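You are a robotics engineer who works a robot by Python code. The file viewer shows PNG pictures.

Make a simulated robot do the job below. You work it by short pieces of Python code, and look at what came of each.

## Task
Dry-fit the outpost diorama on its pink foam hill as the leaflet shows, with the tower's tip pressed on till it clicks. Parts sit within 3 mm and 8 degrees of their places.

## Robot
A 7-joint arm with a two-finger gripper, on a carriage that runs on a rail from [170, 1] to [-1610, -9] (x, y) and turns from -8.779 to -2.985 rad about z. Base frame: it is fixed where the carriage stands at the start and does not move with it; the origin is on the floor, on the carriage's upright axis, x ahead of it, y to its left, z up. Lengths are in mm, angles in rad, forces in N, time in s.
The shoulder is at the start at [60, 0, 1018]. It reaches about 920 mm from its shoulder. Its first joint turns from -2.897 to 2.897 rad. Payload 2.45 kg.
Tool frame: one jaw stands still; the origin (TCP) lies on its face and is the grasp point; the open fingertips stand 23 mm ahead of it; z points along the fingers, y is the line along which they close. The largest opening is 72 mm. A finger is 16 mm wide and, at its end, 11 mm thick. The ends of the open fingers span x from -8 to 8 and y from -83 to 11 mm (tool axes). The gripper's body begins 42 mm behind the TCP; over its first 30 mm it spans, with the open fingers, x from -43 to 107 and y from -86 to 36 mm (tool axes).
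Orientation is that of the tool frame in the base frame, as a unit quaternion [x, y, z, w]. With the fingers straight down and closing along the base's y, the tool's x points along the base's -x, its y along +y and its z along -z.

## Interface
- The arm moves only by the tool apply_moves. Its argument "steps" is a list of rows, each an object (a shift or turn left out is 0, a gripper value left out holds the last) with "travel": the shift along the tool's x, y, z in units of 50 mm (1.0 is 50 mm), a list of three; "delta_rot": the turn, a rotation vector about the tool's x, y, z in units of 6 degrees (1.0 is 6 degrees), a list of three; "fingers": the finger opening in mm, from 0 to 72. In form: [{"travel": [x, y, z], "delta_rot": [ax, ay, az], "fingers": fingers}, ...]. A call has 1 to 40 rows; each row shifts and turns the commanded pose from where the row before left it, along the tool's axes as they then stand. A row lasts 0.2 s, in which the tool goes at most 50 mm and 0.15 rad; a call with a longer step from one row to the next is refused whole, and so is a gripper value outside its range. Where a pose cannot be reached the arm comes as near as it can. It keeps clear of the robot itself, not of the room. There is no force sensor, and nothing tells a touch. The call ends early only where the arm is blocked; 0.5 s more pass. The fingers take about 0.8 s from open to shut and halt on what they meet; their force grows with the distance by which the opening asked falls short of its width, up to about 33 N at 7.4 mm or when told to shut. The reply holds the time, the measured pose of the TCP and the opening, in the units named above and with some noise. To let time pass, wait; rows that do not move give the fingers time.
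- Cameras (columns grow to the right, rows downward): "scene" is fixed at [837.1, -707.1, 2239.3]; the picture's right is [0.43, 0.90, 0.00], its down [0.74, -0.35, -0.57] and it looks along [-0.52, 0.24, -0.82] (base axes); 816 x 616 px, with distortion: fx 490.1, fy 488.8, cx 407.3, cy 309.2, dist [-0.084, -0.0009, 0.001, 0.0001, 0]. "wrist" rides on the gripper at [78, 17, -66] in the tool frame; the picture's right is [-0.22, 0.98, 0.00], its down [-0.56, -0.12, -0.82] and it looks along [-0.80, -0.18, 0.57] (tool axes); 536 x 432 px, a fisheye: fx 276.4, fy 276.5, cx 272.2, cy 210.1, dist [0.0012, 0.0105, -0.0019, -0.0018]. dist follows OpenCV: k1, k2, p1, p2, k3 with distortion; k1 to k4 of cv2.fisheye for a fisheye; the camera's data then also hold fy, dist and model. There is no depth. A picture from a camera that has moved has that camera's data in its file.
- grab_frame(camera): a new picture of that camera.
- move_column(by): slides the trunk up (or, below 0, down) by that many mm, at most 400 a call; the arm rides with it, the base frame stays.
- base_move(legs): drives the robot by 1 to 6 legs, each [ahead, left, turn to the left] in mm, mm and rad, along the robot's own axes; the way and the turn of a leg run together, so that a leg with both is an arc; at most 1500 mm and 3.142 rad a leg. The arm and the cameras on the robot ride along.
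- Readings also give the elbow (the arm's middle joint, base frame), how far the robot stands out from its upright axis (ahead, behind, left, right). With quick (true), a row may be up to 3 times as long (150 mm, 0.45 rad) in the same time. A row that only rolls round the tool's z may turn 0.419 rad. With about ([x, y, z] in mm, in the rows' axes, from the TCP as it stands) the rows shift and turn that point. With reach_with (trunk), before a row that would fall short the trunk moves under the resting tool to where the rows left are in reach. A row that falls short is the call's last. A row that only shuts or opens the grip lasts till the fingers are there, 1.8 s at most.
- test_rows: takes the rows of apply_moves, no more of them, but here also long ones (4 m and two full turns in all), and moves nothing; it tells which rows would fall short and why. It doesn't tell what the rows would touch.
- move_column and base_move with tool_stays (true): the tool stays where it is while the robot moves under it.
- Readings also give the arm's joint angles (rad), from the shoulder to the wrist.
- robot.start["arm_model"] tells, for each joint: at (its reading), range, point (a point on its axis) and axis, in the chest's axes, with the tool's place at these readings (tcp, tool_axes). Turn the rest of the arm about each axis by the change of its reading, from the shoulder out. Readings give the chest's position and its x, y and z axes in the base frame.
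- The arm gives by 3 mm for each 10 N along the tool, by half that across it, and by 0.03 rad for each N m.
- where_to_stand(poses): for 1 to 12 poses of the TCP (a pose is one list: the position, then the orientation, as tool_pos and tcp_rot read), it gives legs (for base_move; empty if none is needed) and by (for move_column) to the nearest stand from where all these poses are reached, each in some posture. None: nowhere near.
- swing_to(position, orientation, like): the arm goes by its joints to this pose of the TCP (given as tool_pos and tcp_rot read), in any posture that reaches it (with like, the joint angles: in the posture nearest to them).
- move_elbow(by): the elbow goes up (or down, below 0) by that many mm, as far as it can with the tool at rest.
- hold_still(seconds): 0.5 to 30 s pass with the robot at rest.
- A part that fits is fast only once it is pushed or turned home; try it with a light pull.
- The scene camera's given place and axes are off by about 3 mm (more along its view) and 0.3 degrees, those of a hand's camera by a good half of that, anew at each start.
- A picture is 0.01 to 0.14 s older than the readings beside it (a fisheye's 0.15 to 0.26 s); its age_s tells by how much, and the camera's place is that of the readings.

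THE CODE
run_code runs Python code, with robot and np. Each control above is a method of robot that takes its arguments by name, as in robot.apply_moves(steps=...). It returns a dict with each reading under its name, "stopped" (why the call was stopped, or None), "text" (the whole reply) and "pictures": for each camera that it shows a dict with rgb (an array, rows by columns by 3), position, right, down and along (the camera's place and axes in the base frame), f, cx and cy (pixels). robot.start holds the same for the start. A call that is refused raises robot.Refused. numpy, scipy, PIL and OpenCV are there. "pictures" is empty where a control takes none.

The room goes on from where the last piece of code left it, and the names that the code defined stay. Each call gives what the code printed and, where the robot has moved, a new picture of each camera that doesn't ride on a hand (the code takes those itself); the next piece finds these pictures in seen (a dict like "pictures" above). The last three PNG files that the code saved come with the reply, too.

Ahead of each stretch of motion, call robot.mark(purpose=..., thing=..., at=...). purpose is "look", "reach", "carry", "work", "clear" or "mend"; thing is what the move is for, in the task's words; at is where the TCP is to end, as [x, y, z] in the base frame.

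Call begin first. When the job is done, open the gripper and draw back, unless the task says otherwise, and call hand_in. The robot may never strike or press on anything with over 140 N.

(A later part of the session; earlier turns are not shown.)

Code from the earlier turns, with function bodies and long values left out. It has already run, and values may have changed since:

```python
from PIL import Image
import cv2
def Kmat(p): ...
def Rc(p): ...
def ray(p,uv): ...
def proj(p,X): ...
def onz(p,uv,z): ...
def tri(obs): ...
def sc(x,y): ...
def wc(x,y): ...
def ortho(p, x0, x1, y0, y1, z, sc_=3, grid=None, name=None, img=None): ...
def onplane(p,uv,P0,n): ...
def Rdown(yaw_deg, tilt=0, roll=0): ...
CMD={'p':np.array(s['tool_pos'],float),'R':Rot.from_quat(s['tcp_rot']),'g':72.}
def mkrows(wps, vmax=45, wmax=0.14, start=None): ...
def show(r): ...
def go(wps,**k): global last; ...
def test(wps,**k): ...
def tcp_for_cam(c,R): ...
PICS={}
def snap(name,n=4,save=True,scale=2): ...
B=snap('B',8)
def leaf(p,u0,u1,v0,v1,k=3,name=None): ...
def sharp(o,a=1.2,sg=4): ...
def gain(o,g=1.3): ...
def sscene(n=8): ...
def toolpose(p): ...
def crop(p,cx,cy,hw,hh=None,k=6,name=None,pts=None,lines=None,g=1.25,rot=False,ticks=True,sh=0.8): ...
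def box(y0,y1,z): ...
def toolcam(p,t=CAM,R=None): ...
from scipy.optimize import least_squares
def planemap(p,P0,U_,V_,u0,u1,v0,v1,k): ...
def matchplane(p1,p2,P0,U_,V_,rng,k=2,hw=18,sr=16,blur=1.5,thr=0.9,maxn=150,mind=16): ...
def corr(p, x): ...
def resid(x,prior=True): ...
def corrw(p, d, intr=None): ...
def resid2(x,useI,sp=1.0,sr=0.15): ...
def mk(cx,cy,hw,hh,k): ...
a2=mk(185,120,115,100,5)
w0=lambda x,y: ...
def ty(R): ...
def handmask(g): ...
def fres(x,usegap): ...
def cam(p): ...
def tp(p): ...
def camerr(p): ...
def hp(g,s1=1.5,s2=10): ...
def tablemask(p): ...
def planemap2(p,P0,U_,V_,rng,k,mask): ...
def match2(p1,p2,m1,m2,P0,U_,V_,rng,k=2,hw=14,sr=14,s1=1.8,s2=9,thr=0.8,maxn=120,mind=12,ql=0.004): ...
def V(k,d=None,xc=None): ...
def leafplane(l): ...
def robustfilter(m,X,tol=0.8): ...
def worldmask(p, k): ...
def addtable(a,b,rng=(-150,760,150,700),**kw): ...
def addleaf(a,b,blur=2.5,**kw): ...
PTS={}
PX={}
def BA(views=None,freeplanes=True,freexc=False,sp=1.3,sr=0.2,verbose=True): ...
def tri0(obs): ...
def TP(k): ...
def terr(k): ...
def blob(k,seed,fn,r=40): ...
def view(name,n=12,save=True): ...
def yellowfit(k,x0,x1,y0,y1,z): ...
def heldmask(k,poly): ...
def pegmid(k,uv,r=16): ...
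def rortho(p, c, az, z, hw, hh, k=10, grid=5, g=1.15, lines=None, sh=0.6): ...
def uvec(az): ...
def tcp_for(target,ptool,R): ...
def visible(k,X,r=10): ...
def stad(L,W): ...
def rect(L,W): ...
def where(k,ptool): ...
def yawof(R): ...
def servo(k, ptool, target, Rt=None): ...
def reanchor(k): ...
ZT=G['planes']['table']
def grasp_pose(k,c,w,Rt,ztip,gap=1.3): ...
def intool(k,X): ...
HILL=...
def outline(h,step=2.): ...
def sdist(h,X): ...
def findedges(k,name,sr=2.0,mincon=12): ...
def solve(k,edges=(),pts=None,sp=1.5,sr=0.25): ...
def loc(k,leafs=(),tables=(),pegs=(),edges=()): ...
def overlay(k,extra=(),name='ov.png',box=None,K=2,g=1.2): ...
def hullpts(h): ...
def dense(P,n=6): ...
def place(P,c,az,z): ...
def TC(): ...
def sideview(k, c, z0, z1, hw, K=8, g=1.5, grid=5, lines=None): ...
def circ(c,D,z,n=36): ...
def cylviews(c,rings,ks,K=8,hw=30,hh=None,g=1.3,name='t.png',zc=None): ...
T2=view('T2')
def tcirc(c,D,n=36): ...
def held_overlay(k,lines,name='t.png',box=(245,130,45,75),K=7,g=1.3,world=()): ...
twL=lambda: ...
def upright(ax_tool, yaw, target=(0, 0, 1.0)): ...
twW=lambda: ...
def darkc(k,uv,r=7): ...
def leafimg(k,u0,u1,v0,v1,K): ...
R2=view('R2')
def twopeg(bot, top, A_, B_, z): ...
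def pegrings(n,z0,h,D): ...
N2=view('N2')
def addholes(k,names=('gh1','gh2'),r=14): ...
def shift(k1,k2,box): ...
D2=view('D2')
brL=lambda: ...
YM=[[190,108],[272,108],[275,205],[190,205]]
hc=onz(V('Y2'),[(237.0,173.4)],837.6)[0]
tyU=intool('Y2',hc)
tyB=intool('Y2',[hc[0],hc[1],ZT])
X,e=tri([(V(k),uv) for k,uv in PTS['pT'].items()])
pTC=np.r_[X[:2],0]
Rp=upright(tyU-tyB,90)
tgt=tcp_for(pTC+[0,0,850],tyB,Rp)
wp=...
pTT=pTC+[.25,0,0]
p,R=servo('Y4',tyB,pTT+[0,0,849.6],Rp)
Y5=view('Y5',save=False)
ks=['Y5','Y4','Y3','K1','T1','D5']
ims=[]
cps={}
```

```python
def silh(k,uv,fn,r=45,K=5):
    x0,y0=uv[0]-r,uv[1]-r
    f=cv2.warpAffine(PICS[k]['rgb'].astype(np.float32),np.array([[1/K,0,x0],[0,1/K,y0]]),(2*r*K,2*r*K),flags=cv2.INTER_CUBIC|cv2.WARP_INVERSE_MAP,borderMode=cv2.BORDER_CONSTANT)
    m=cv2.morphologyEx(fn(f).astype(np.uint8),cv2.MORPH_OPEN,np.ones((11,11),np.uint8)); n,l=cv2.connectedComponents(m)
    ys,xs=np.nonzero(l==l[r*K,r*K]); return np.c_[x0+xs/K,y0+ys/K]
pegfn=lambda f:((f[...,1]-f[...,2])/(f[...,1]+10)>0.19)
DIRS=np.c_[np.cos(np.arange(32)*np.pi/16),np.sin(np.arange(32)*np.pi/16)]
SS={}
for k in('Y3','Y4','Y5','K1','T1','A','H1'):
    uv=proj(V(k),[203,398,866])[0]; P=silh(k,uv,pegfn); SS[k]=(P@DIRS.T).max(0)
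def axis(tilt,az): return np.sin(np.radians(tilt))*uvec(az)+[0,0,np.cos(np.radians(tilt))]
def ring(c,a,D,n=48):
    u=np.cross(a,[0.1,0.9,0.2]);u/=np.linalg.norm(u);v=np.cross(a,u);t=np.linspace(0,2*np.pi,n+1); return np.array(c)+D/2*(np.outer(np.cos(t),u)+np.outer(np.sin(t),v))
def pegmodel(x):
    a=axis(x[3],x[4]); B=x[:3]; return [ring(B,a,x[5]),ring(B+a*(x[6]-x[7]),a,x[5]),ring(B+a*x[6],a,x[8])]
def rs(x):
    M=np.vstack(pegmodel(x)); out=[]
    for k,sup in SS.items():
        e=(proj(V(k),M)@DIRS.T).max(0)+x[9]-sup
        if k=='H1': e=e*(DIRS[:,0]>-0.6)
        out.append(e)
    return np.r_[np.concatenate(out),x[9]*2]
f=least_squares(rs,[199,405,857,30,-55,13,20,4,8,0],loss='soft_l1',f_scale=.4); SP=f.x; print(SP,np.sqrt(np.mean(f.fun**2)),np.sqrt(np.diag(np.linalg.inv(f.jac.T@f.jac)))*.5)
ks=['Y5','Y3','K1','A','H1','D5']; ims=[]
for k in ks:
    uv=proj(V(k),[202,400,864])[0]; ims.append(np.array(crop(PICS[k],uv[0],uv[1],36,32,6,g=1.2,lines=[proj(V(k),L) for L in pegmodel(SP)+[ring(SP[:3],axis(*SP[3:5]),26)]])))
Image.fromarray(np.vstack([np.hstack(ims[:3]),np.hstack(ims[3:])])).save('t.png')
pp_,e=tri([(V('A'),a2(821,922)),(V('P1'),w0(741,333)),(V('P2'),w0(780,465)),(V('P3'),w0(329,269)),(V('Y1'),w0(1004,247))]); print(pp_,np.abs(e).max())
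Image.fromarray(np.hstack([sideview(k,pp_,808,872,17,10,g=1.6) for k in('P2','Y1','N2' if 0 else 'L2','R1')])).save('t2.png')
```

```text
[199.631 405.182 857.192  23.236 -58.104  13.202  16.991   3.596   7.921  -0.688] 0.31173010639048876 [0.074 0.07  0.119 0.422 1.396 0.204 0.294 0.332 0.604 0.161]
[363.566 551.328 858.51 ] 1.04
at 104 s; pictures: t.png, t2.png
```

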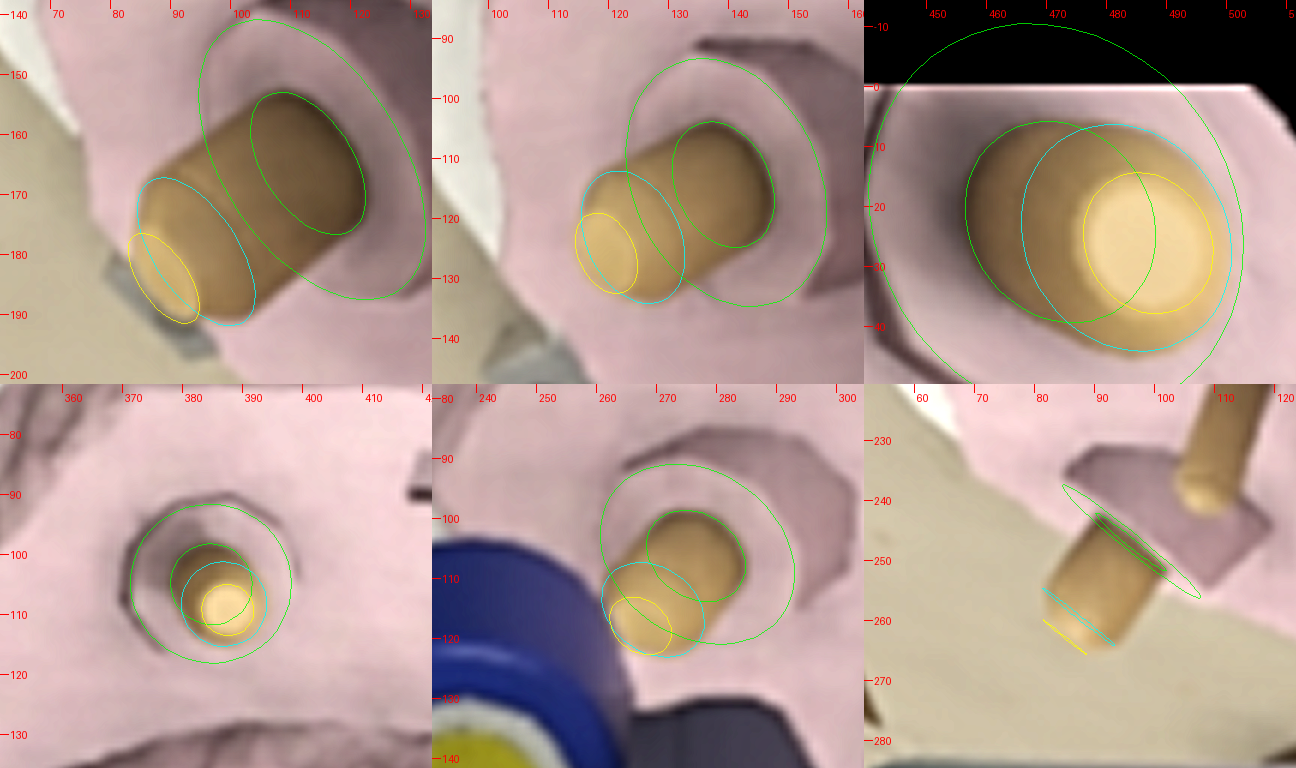

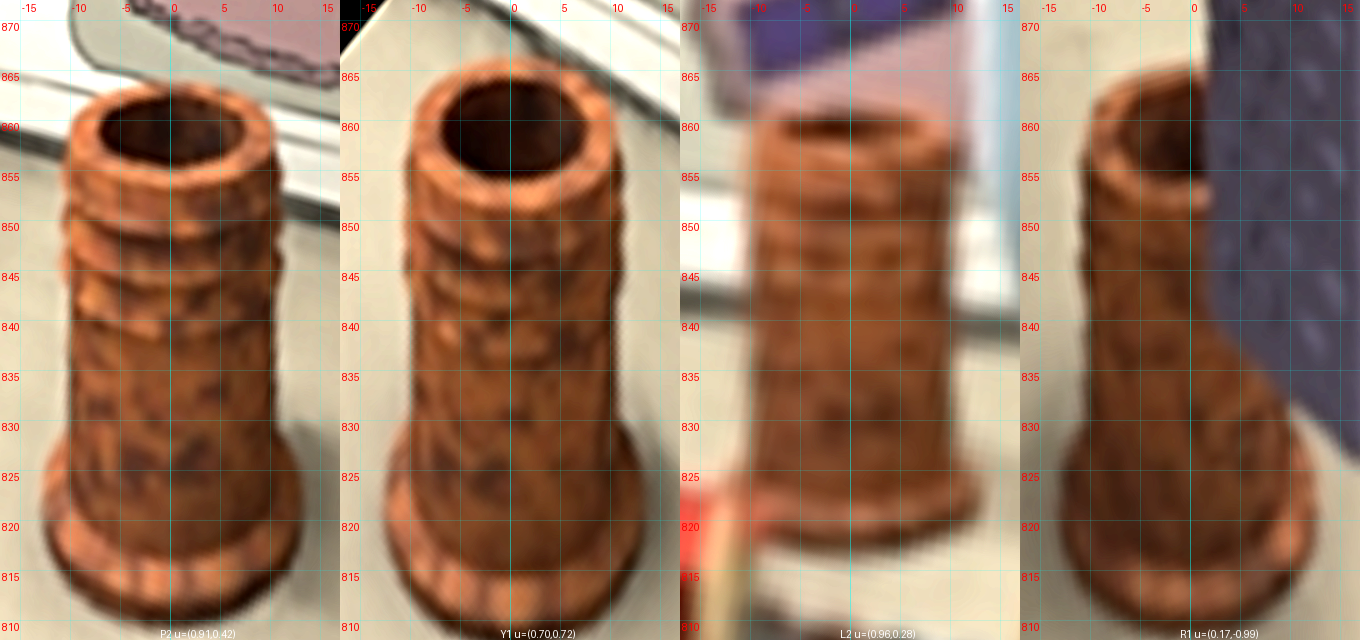

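```python
reanchor('Y5'); p0=CMD['p'].copy(); yv=ty(CMD['R'])
robot.mark(purpose='clear',thing='tyre stack',at=(p0+[0,0,50]).tolist())
go([(None,None,32),(p0+yv*2.5+[0,0,7],None),(p0+yv*3+[0,-2,52],None,None,24)])
piC=np.array([363.7,551.4,0]); Rg=Rdown(112); pre=piC+ty(Rg)*14+[0,0,900]
robot.mark(purpose='reach',thing='rusty pipe',at=(pre*[1,1,0]+[0,0,865]).tolist())
go([((200,410,940),Rdown(96),32),((275,445,940),Rdown(104),32),(pre+[-8,-12,16],Rg,32),(pre,Rg,32,15)])
Q1=view('Q1'); loc('Q1',('B','C'),('P1','T2','D1','Y1'),(),())
cylviews(piC,[(25.5,ZT+1),(20.5,858.8),(14.5,858.8)],['Q1','P2'],8,40,52,g=1.4)
```

```text
t 105.8 pos [121.2, 415.6, 925.2] err [-0.017  1.328 -3.118] rot err deg [-0.093 -0.009 -0.016] grip 31.9 stopped None 
  q [-1.237, 0.478, 0.239, 2.124, -0.38, 0.646, -0.106] elbow [125.9, 210.1, 1359.1]
t 108.1 pos [350.9, 544.9, 899.6] err [ 0.181 -1.256 -0.4  ] rot err deg [-0.157  0.382 -0.397] grip 31.9 stopped None 
  q [-0.908, 0.904, 0.311, 1.337, -0.597, 1.114, -0.969] elbow [259.7, 277.8, 1241.8]
leaf Q1 B 56 56 [-1.398  0.019]
leaf Q1 C 94 94 [-1.188 -0.146]
table P1 Q1 14 10 [0.256 1.238]
table T2 Q1 14 14 [0.31  1.347]
table D1 Q1 19 14 [0.312 0.918]
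table Y1 Q1 17 10 [-0.03   0.921]
Q1 [-0.164 -1.077  0.243 -0.052  0.011 -0.007] [0.072 0.062 0.087 0.027 0.012 0.014] [('leaf:B', 112, 0.17), ('leaf:C', 188, 0.11), ('table:P1', 20, 0.86), ('table:T2', 28, 0.53), ('table:D1', 28, 1.3), ('table:Y1', 20, 0.92)]
true-cmd [ 0.969 -2.357 -0.653] [-0.26   0.256 -0.369]
at 108 s; pictures: scene, Q1.png, t.png
```

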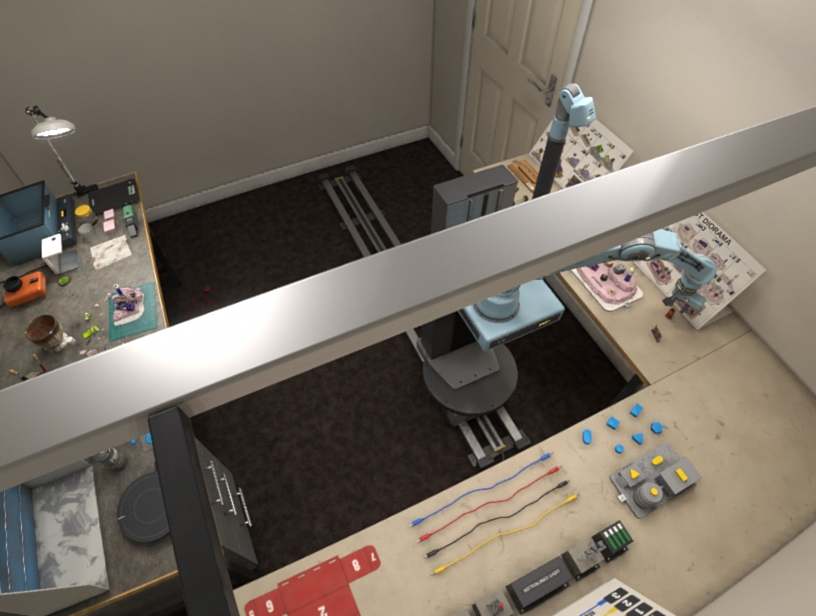

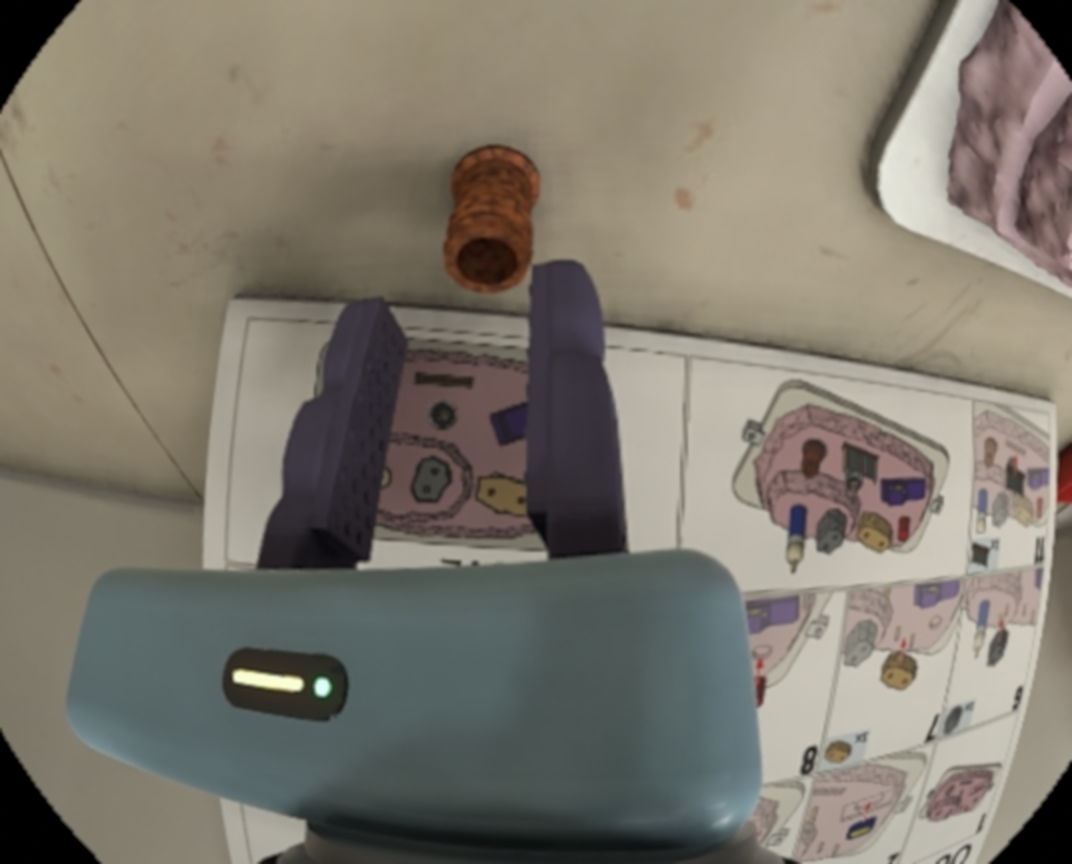

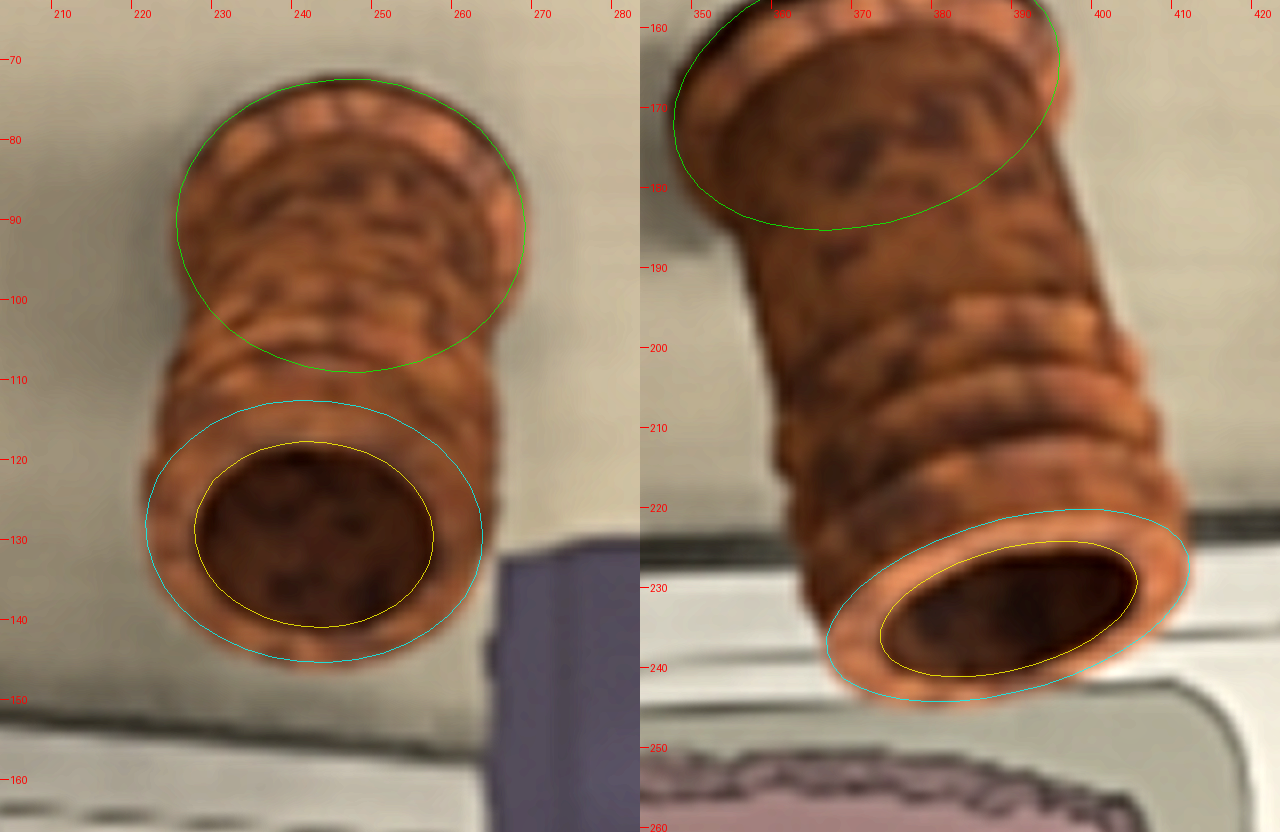

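```python
piC=np.array([363.55,551.4,0])
p,R=grasp_pose('Q1',piC,21.6,Rdown(112),ZT+19,gap=1.1)
go([(p+[0,0,22],R,None,15),(p,R,None,11),(None,None,16.5)])
Q2=view('Q2'); QM=[[205,92],[278,92],[278,215],[200,215]]; heldmask('Q2',QM); loc('Q2',('C','Q1'),('Q1',),(),())
cylviews(piC,[(25.5,ZT+1),(20.5,859.2),(14.5,859.2)],['Q2'],9,42,58,g=1.6)
```

```text
t 109.8 pos [349.7, 548.0, 863.4] err [-1.059 -0.981 -1.494] rot err deg [-0.006  0.224 -0.352] grip 20.8 stopped None 
  q [-0.913, 0.955, 0.304, 1.353, -0.593, 1.025, -0.93] elbow [262.2, 283.7, 1225.3]
leaf Q2 C 67 67 [-1.25  0.96]
leaf Q2 Q1 89 89 [-1.476  0.955]
table Q1 Q2 42 31 [-1.697 -0.073]
Q2 [ 0.69  -1.553  1.523  0.009 -0.12  -0.007] [0.084 0.064 0.089 0.035 0.015 0.018] [('leaf:C', 134, 0.1), ('leaf:Q1', 178, 0.08), ('table:Q1', 62, 0.65)]
true-cmd [ 0.278 -2.603 -0.937] [ 0.061  0.208 -0.258]
at 110 s; pictures: scene, Q2.png, t.png
```

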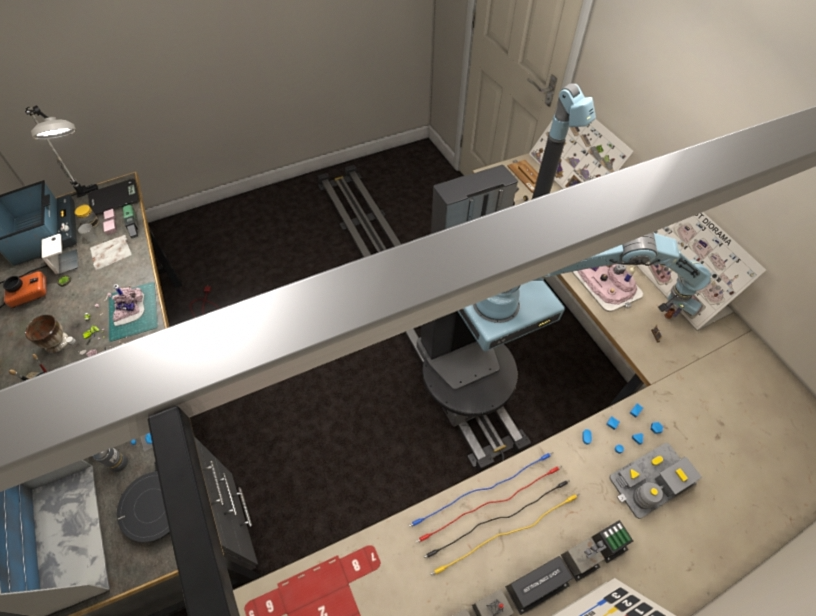

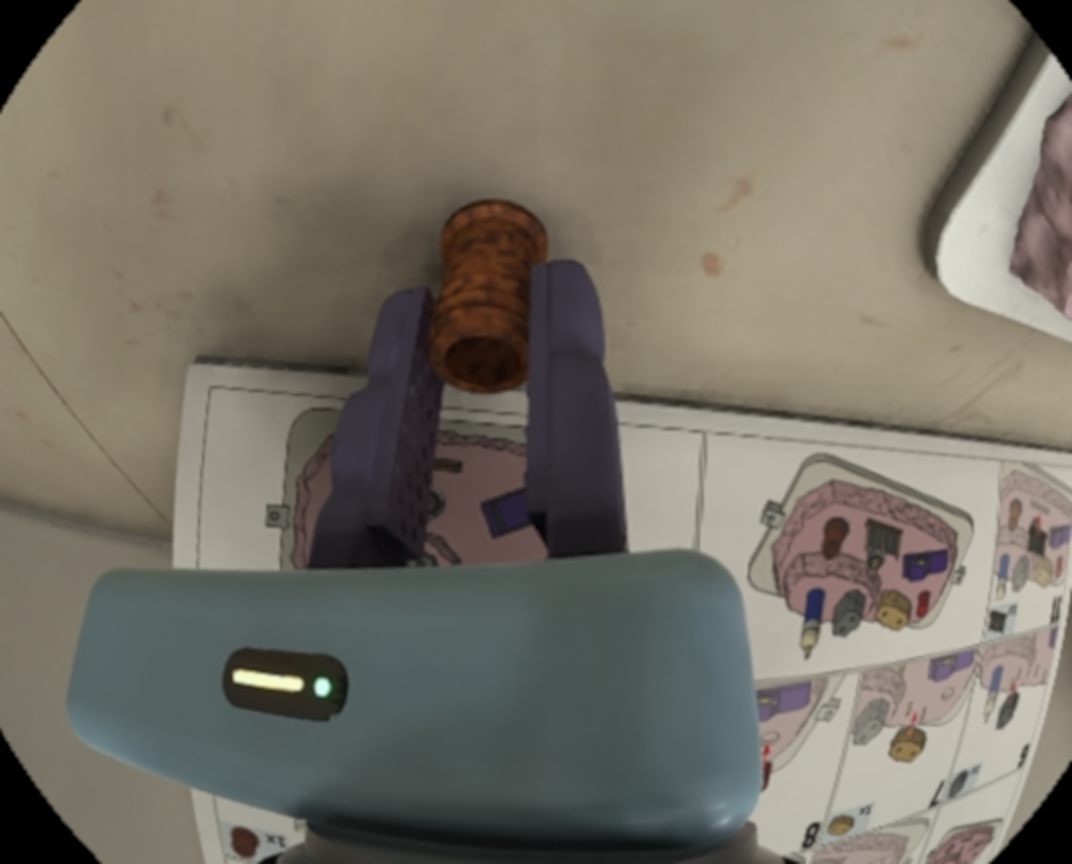

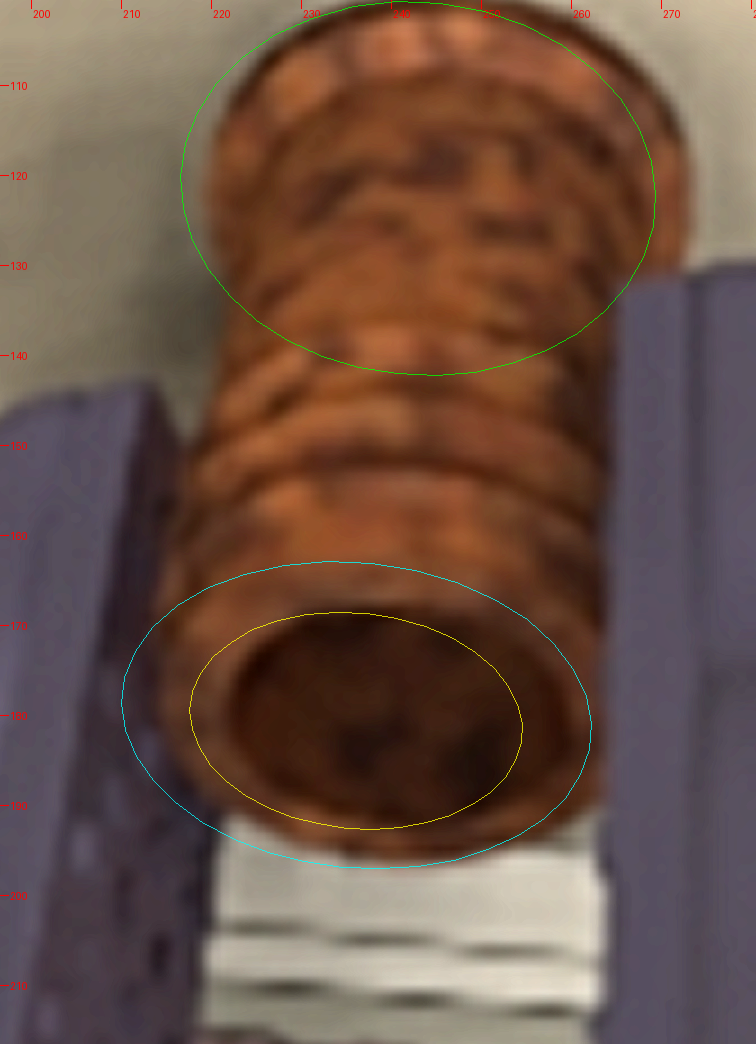

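```python
piB=intool('Q2',piC+[0,0,ZT])+[0.1,1.8,0]; piU=intool('Q2',piC+[0,0,859.2])+[0.1,1.85,0]; print(piB,piU)
sa=axis(23.6,-58); sB=SP[:3].copy()
Rp=upright(piU-piB,Rdown(122,23.6),sa); tgt=tcp_for(sB,piB,Rp); print(tgt)
reanchor('Q2')
wp=[(CMD['p']+[0,-3,35],None,None,18),((330,505,935),Rdown(114,4),None,40),((270,415,950),Rdown(119,16)),(tgt+sa*46+[5,2,0],Rp),(tgt+sa*32,Rp,None,15)]
test(wp+[(tgt,Rp)])
robot.mark(purpose='carry',thing='rusty pipe',at=tgt.tolist())
go(wp)
Q3=view('Q3'); heldmask('Q3',QM); loc('Q3',('B','C','A'),('A','T7','Y3'),(),('rect','slot'))
def axoff(k,pt,B_,a):
    d=where(k,pt)-B_; R=TP(k)[1]; return 'along',round(d@a,2),'lateral (tool axes)',R.inv().apply(d-(d@a)*a),'angle',np.degrees(np.arccos(R.apply(piU-piB)@a/np.linalg.norm(piU-piB)))
print(axoff('Q3',piB,sB,sa))
held_overlay('Q3',[tcirc(piB+[0,0,-1],25.5),tcirc(piU,14.5)],world=pegmodel(SP)+[ring(sB,sa,26)],box=(245,125,50,80),K=6,g=1.3);
```

```text
[  0.367 -11.558  43.054] [  0.181 -11.619   4.796]
[198.825 384.532 896.692]
12 every row is in reach
t 112.4 pos [204.1, 375.5, 923.4] err [-1.514  1.833 -2.616] rot err deg [-0.142 -0.004 -0.018] grip 20.8 stopped None 
  q [-0.417, 0.545, 0.78, 2.321, -0.14, 0.229, -1.03] elbow [263.9, 117.3, 1349.1]
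leaf Q3 B 9 9 [1.315 2.612]
leaf Q3 C 39 39 [2.073 1.853]
leaf Q3 A 26 26 [2.181 1.71 ]
table A Q3 4 0 
table T7 Q3 4 0 
table Y3 Q3 4 0 
Q3 [-1.259 -2.116 -0.544  0.437 -0.106 -0.306] [0.205 0.055 0.199 0.042 0.029 0.029] [('leaf:B', 18, 0.62), ('leaf:C', 78, 0.44), ('leaf:A', 52, 0.46), ('rect', 75, 0.7), ('slot', 60, 0.69)]
true-cmd [-1.669  0.768 -2.358] [ 0.346 -0.157 -0.293]
('along', np.float64(29.31), 'lateral (tool axes)', array([-0.591,  0.704, -0.001]), 'angle', np.float64(0.45882438265380204))
at 112 s; pictures: scene, Q3.png, t.png
```

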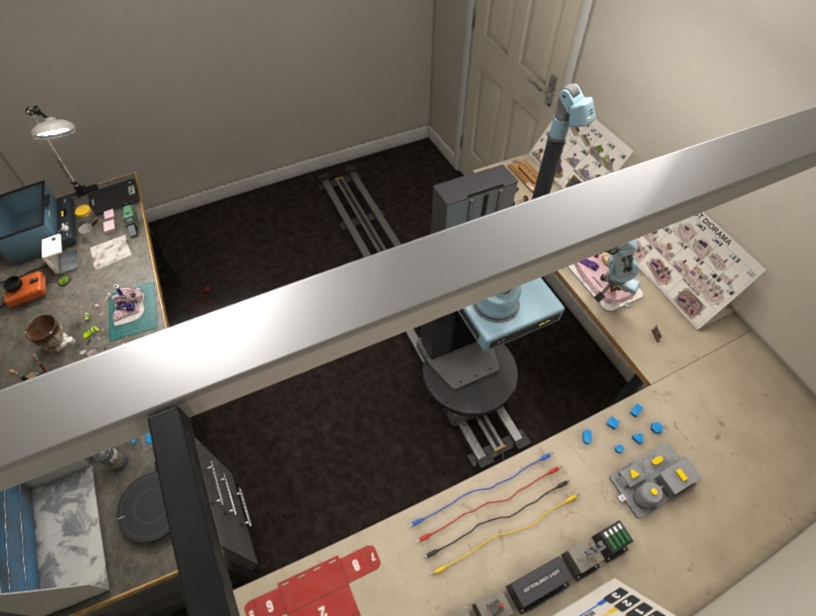

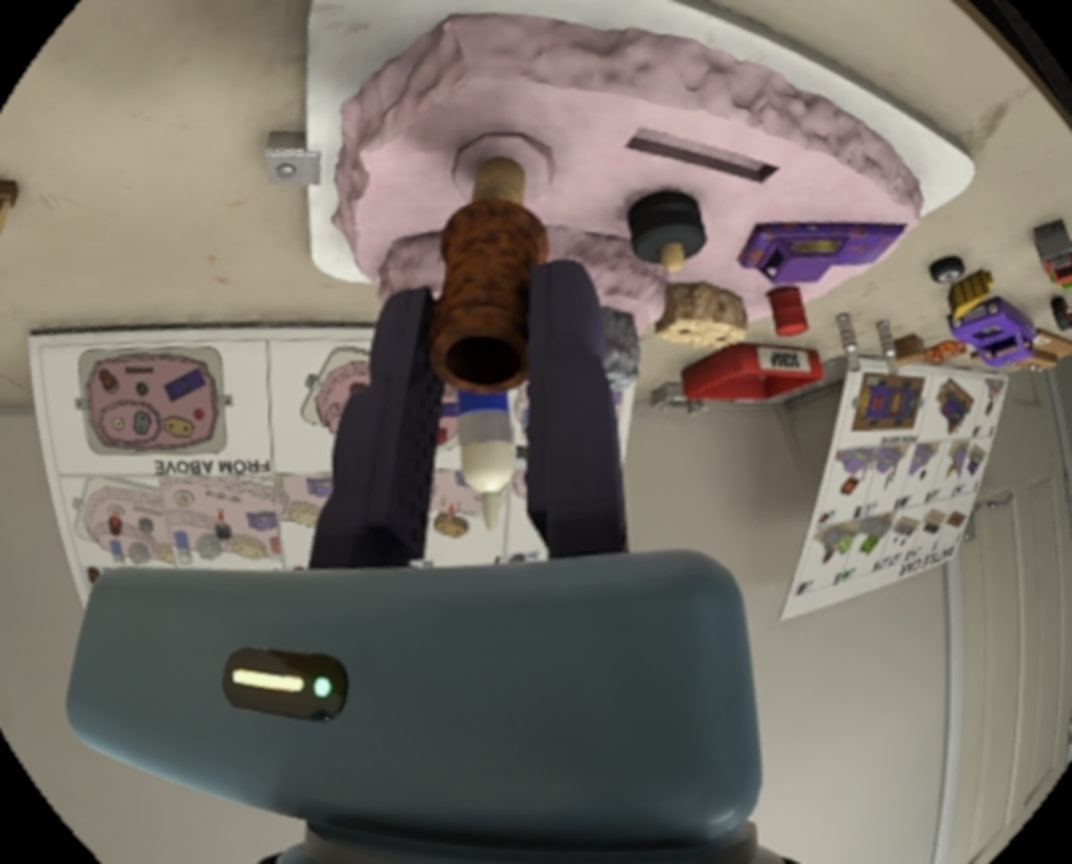

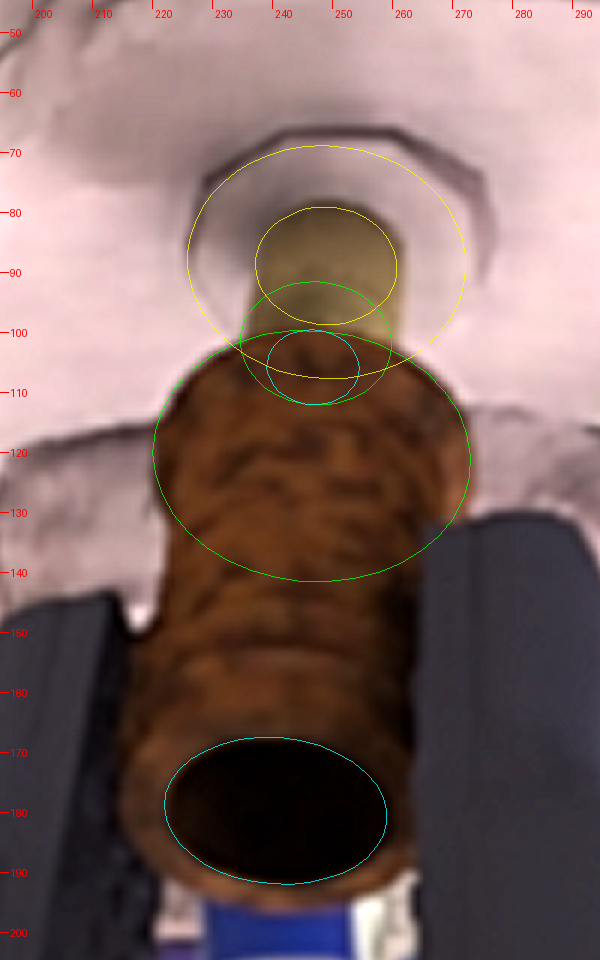

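```python
sB2=sB+Rp.apply([0.55,0.6,0])
p,R=servo('Q3',piB,sB2+sa*10,Rp)
go([(p+sa*9,R,None,6),(p,R,None,4.6)])
Q4=view('Q4'); heldmask('Q4',QM); loc('Q4',('C','Q3'),('Q3',),(),('rect','slot'))
print(axoff('Q4',piB,sB2,sa), shift('Q3','Q4',(222,150,260,190)))
held_overlay('Q4',[tcirc(piB+[0,0,-1],25.5),tcirc(piU,14.5)],world=[ring(sB2,sa,13.2),ring(sB2,sa,27.5)],box=(245,135,50,70),K=6,g=1.5);
```

```text
t 113.9 pos [201.5, 380.0, 904.9] err [-0.873  0.376 -3.09 ] rot err deg [ 0.146 -0.182  0.112] grip 20.8 stopped None 
  q [-0.476, 0.585, 0.726, 2.316, -0.147, 0.182, -1.009] elbow [267.7, 134.1, 1342.8]
leaf Q4 C 37 36 [-0.668 -0.101]
leaf Q4 Q3 54 54 [-0.789 -0.071]
table Q3 Q4 21 18 [0.885 0.722]
Q4 [-1.081 -0.307 -1.371  0.203 -0.069 -0.034] [0.137 0.048 0.103 0.027 0.023 0.02 ] [('leaf:C', 72, 0.37), ('leaf:Q3', 108, 0.15), ('table:Q3', 36, 0.39), ('rect', 65, 0.66), ('slot', 60, 0.48)]
true-cmd [-1.441  1.277 -2.936] [ 0.317 -0.12  -0.028]
('along', np.float64(9.32), 'lateral (tool axes)', array([-0.092, -0.352,  0.   ]), 'angle', np.float64(0.14911577996029649)) [-0.35  0.15  0.99]
at 114 s; pictures: scene, Q4.png, t.png
```

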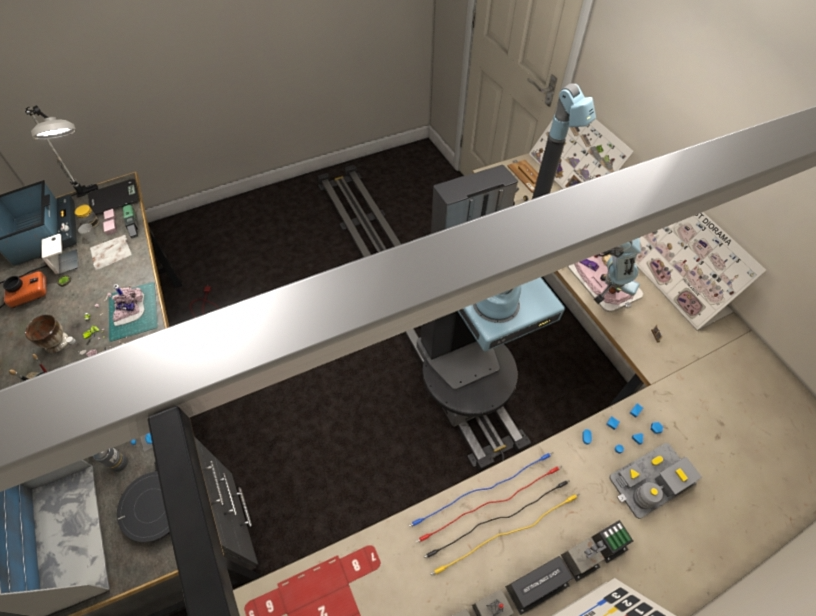

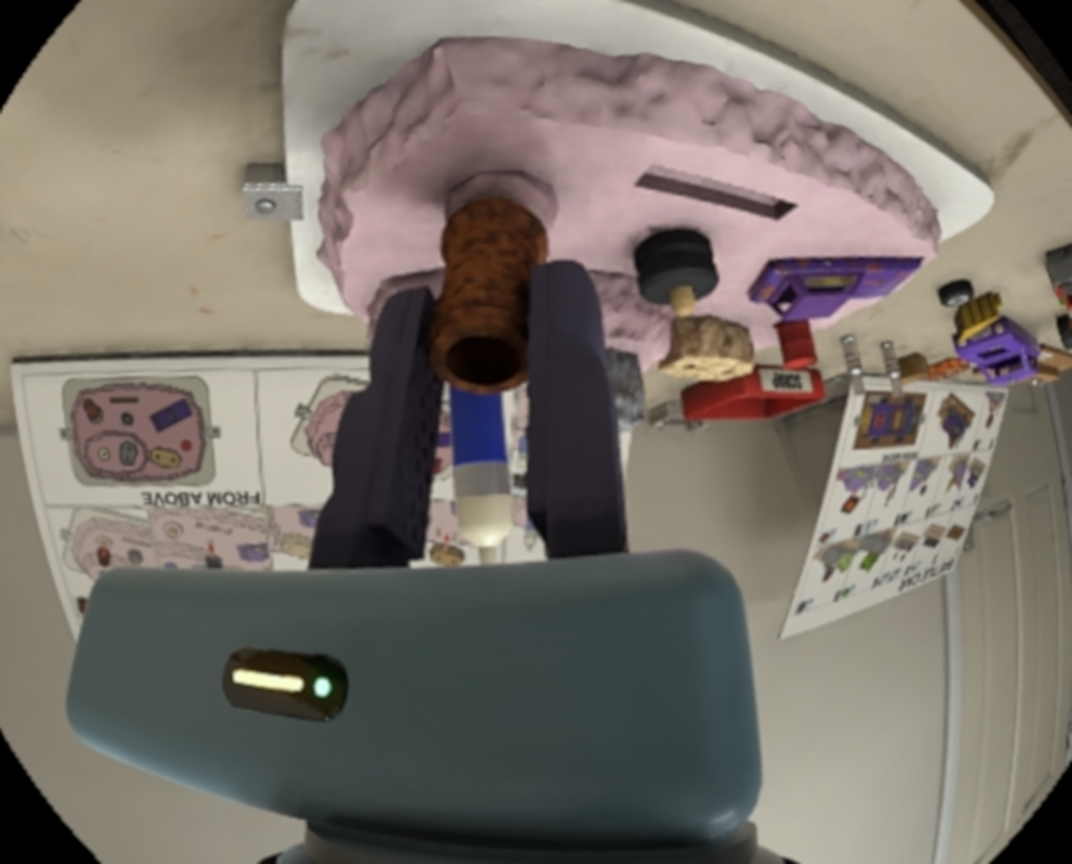

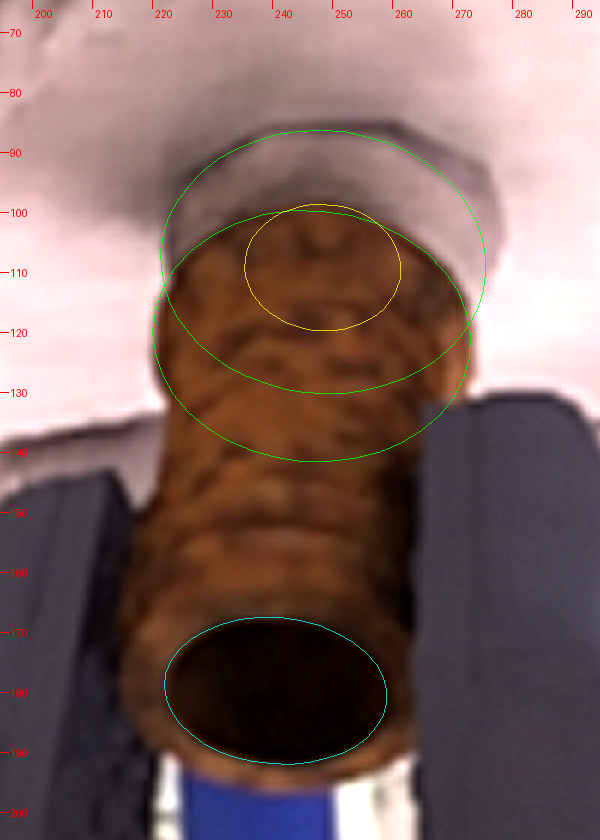

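```python
p,R=servo('Q4',piB,sB2-sa*1.3,Rp)
go([(p,None)],vmax=3.8)
Q5=view('Q5',save=False); heldmask('Q5',QM); loc('Q5',('C','Q4'),('Q4',),(),('rect','slot'))
print(axoff('Q5',piB,sB2,sa), shift('Q3','Q5',(222,150,260,190)))
held_overlay('Q5',[tcirc(piB+[0,0,-1],25.5),tcirc(piU,14.5)],world=[ring(sB2,sa,27.5)],box=(245,145,50,60),K=5,g=1.5,name='c1.png')
r1=[np.array(crop(R2,502,145,36,36,6,g=2).rotate(180)),np.array(crop(B,326,18,36,36,6,g=2).rotate(180)),np.array(crop(R2,30,200,36,36,6,g=1.6))]
r2=[np.array(crop(D2,135,140,72,72,3,g=1.6)),np.array(crop(N2,155,36,36,36,6,g=1.6)),np.array(crop(T2,90,45,72,72,3,g=1.6))]
Image.fromarray(np.vstack([np.hstack(r1),np.hstack(r2)])).save('t.png')
fC=np.array([405,444,0.]); Image.fromarray(np.vstack([np.hstack([rortho(V(k),fC,-16,z,36,16,9,g=1.5) for k in('D2','T2')]) for z in(ZT,ZT+5,ZT+36)])).save('t2.png')
```

```text
t 114.9 pos [199.3, 385.0, 896.5] err [-0.447  2.048 -1.714] rot err deg [ 0.211 -0.063  0.069] grip 20.8 stopped None 
  q [-0.51, 0.606, 0.696, 2.313, -0.145, 0.15, -0.995] elbow [271.3, 145.9, 1334.8]
leaf Q5 C 34 34 [0.679 1.539]
leaf Q5 Q4 49 49 [0.673 1.6  ]
table Q4 Q5 46 34 [-0.055 -1.009]
Q5 [-0.966 -0.081 -0.994  0.404 -0.067 -0.203] [0.14  0.047 0.096 0.026 0.024 0.021] [('leaf:C', 68, 0.41), ('leaf:Q4', 98, 0.13), ('table:Q4', 68, 0.62), ('rect', 60, 0.81), ('slot', 60, 0.5)]
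true-cmd [-0.51   1.505 -2.219] [ 0.548 -0.129 -0.208]
('along', np.float64(-0.51), 'lateral (tool axes)', array([-0.173, -0.942,  0.004]), 'angle', np.float64(0.19095970420914035)) [-0.35 -0.25  0.85]
at 115 s; pictures: scene, c1.png, t.png, t2.png
```

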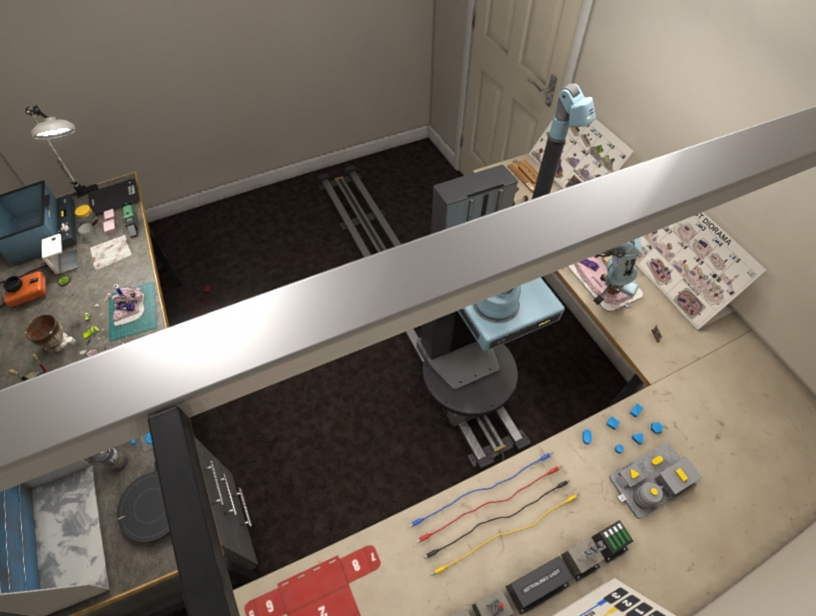

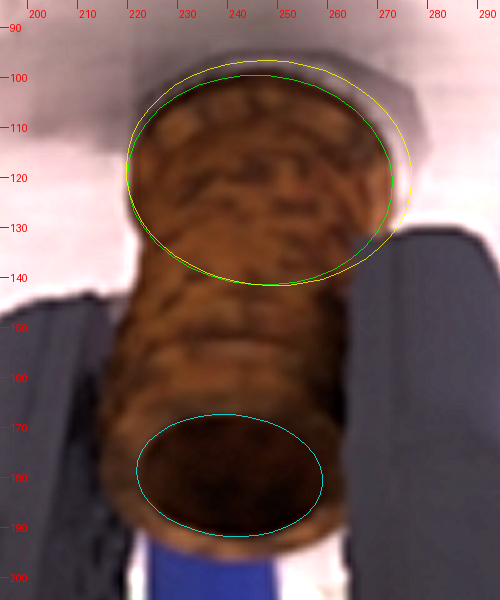

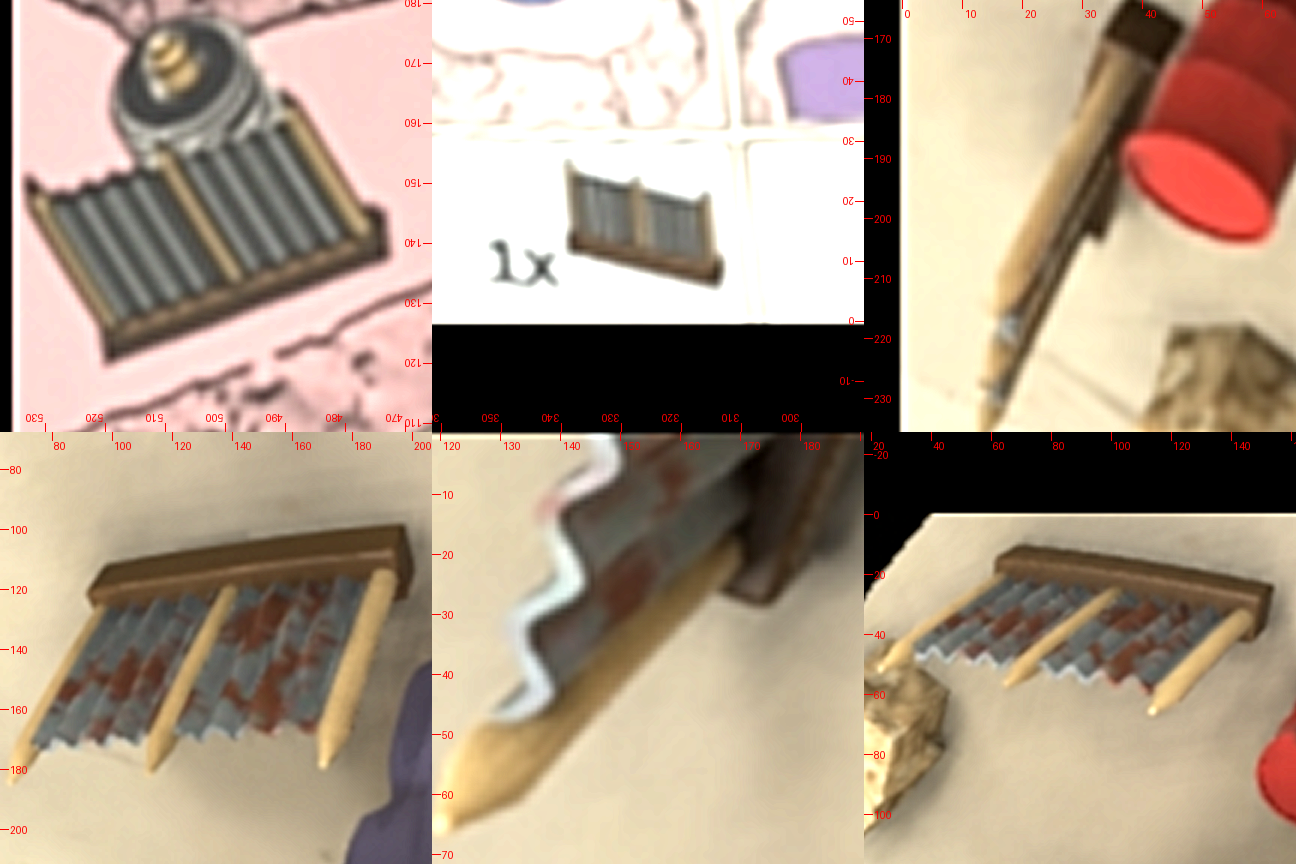

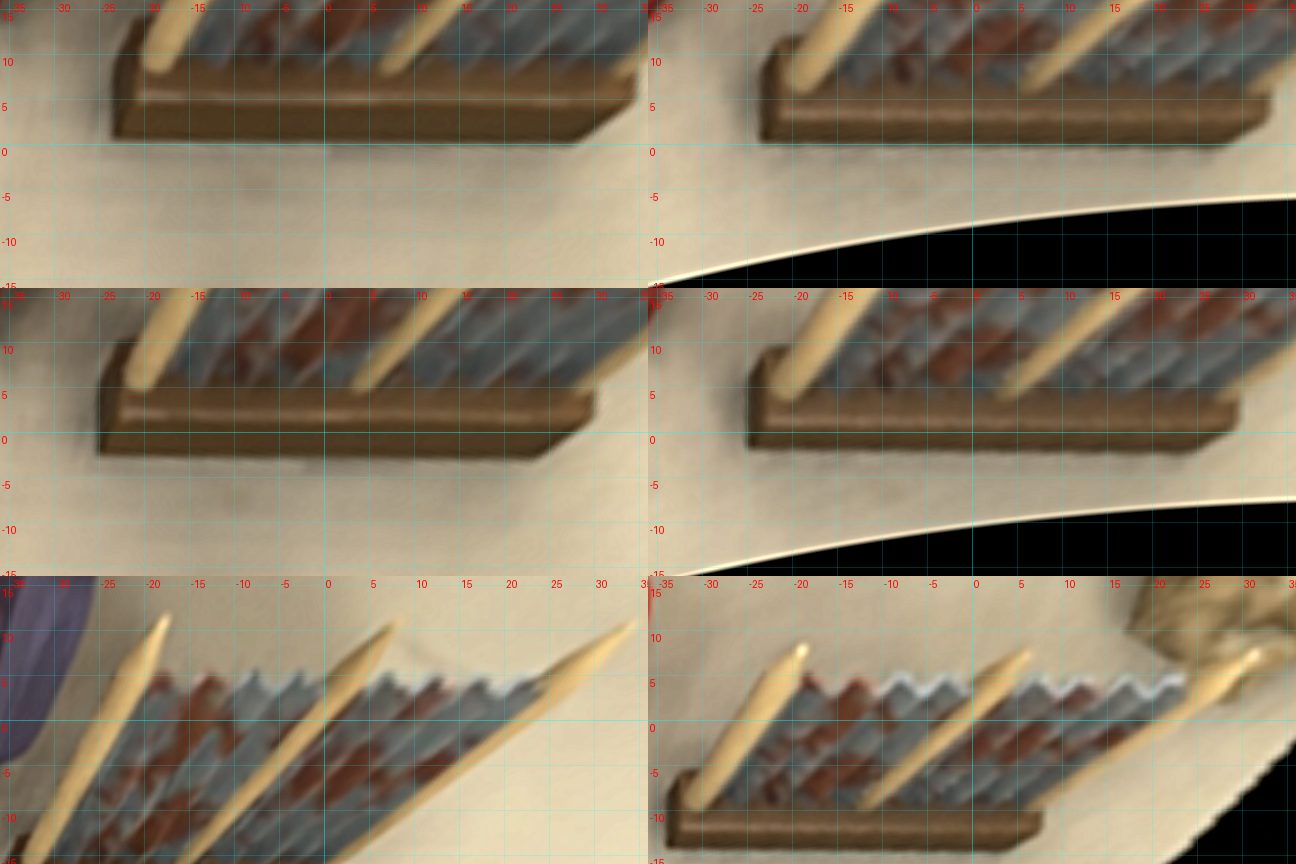

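```python
reanchor('Q5'); p0=CMD['p'].copy(); yv=ty(CMD['R'])
robot.mark(purpose='clear',thing='rusty pipe',at=(p0+sa*36).tolist())
go([(None,None,30),(p0+yv*2.5+sa*6,None),(p0+yv*3+sa*36,None,None,16)])
Q6=view('Q6',save=False); loc('Q6',('C','Q3'),('Q3',),(),('rect','slot')); reanchor('Q6')
crop(Q6,245,115,45,60,6,'c1.png',lines=[proj(V('Q6'),L) for L in(ring(sB+sa*1,sa,25.5),ring(sB+sa*38.3,sa,14.5))],g=1.4)
faz=-16.8; fC=np.array([405,444,0.])+uvec(-16)*2+uvec(74)*4.3; Rg=Rdown(faz); pre=fC+ty(Rg)*6+[0,0,905]
wp=[((270,390,950),Rdown(85,10),16),((360,430,945),Rdown(25,0),16),(pre+[-5,-2,18],Rg,16),(pre,Rg,16,12)]
test(wp)
robot.mark(purpose='reach',thing='fence',at=(pre*[1,1,0]+[0,0,867]).tolist())
go(wp)
F1=view('F1'); loc('F1',('C','R1'),('D1','D2','N1','L2'),(),())
fence=lambda c,az,z:[place(dense(rect(51,8.3)),c,az,z),place(dense(rect(51,8.3)),c,az,z+8),place(dense([[-23.5,0],[23.5,0]]),c,az,z+36)]
crop(F1,255,95,50,75,7,'t.png',lines=[proj(V('F1'),L) for L in fence(fC,faz,ZT)],g=1.4);
```

```text
t 116.3 pos [202.9, 371.3, 929.4] err [-1.432  0.658  0.425] rot err deg [-0.338  0.065  0.277] grip 29.6 stopped None 
  q [-0.387, 0.532, 0.81, 2.325, -0.148, 0.25, -1.035] elbow [262.6, 113.2, 1353.0]
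leaf Q6 C 39 39 [-0.417 -3.965]
leaf Q6 Q3 69 69 [-0.487 -4.035]
table Q3 Q6 18 10 [3.39  5.424]
Q6 [-1.89   0.705 -6.494  0.352 -0.17  -0.33 ] [0.146 0.048 0.118 0.028 0.025 0.019] [('leaf:C', 78, 0.33), ('leaf:Q3', 138, 0.08), ('table:Q3', 20, 0.43), ('rect', 75, 0.62), ('slot', 60, 0.66)]
true-cmd [-1.828  1.863 -4.411] [ 0.041 -0.155 -0.072]
21 every row is in reach
t 120.8 pos [411.6, 453.6, 908.6] err [1.758 0.274 3.6  ] rot err deg [-0.647  0.327  0.362] grip 15.7 stopped None 
  q [-1.091, 0.794, -0.286, 1.538, -0.002, 1.004, 0.726] elbow [212.6, 276.0, 1277.5]
leaf F1 C 0 0 
leaf F1 R1 0 0 
table D1 F1 57 45 [-1.466 -0.386]
table D2 F1 42 32 [-0.998 -0.265]
table N1 F1 45 39 [-0.673 -0.335]
table L2 F1 35 31 [-1.284  0.06 ]
F1 [-0.581  0.791  0.813 -0.16  -0.051 -0.026] [0.077 0.145 0.102 0.031 0.022 0.018] [('table:D1', 90, 0.37), ('table:D2', 64, 0.62), ('table:N1', 78, 0.5), ('table:L2', 62, 0.68)]
true-cmd [3.287 0.785 4.619] [-0.6    0.248  0.351]
at 121 s; pictures: scene, c1.png, F1.png, t.png
```

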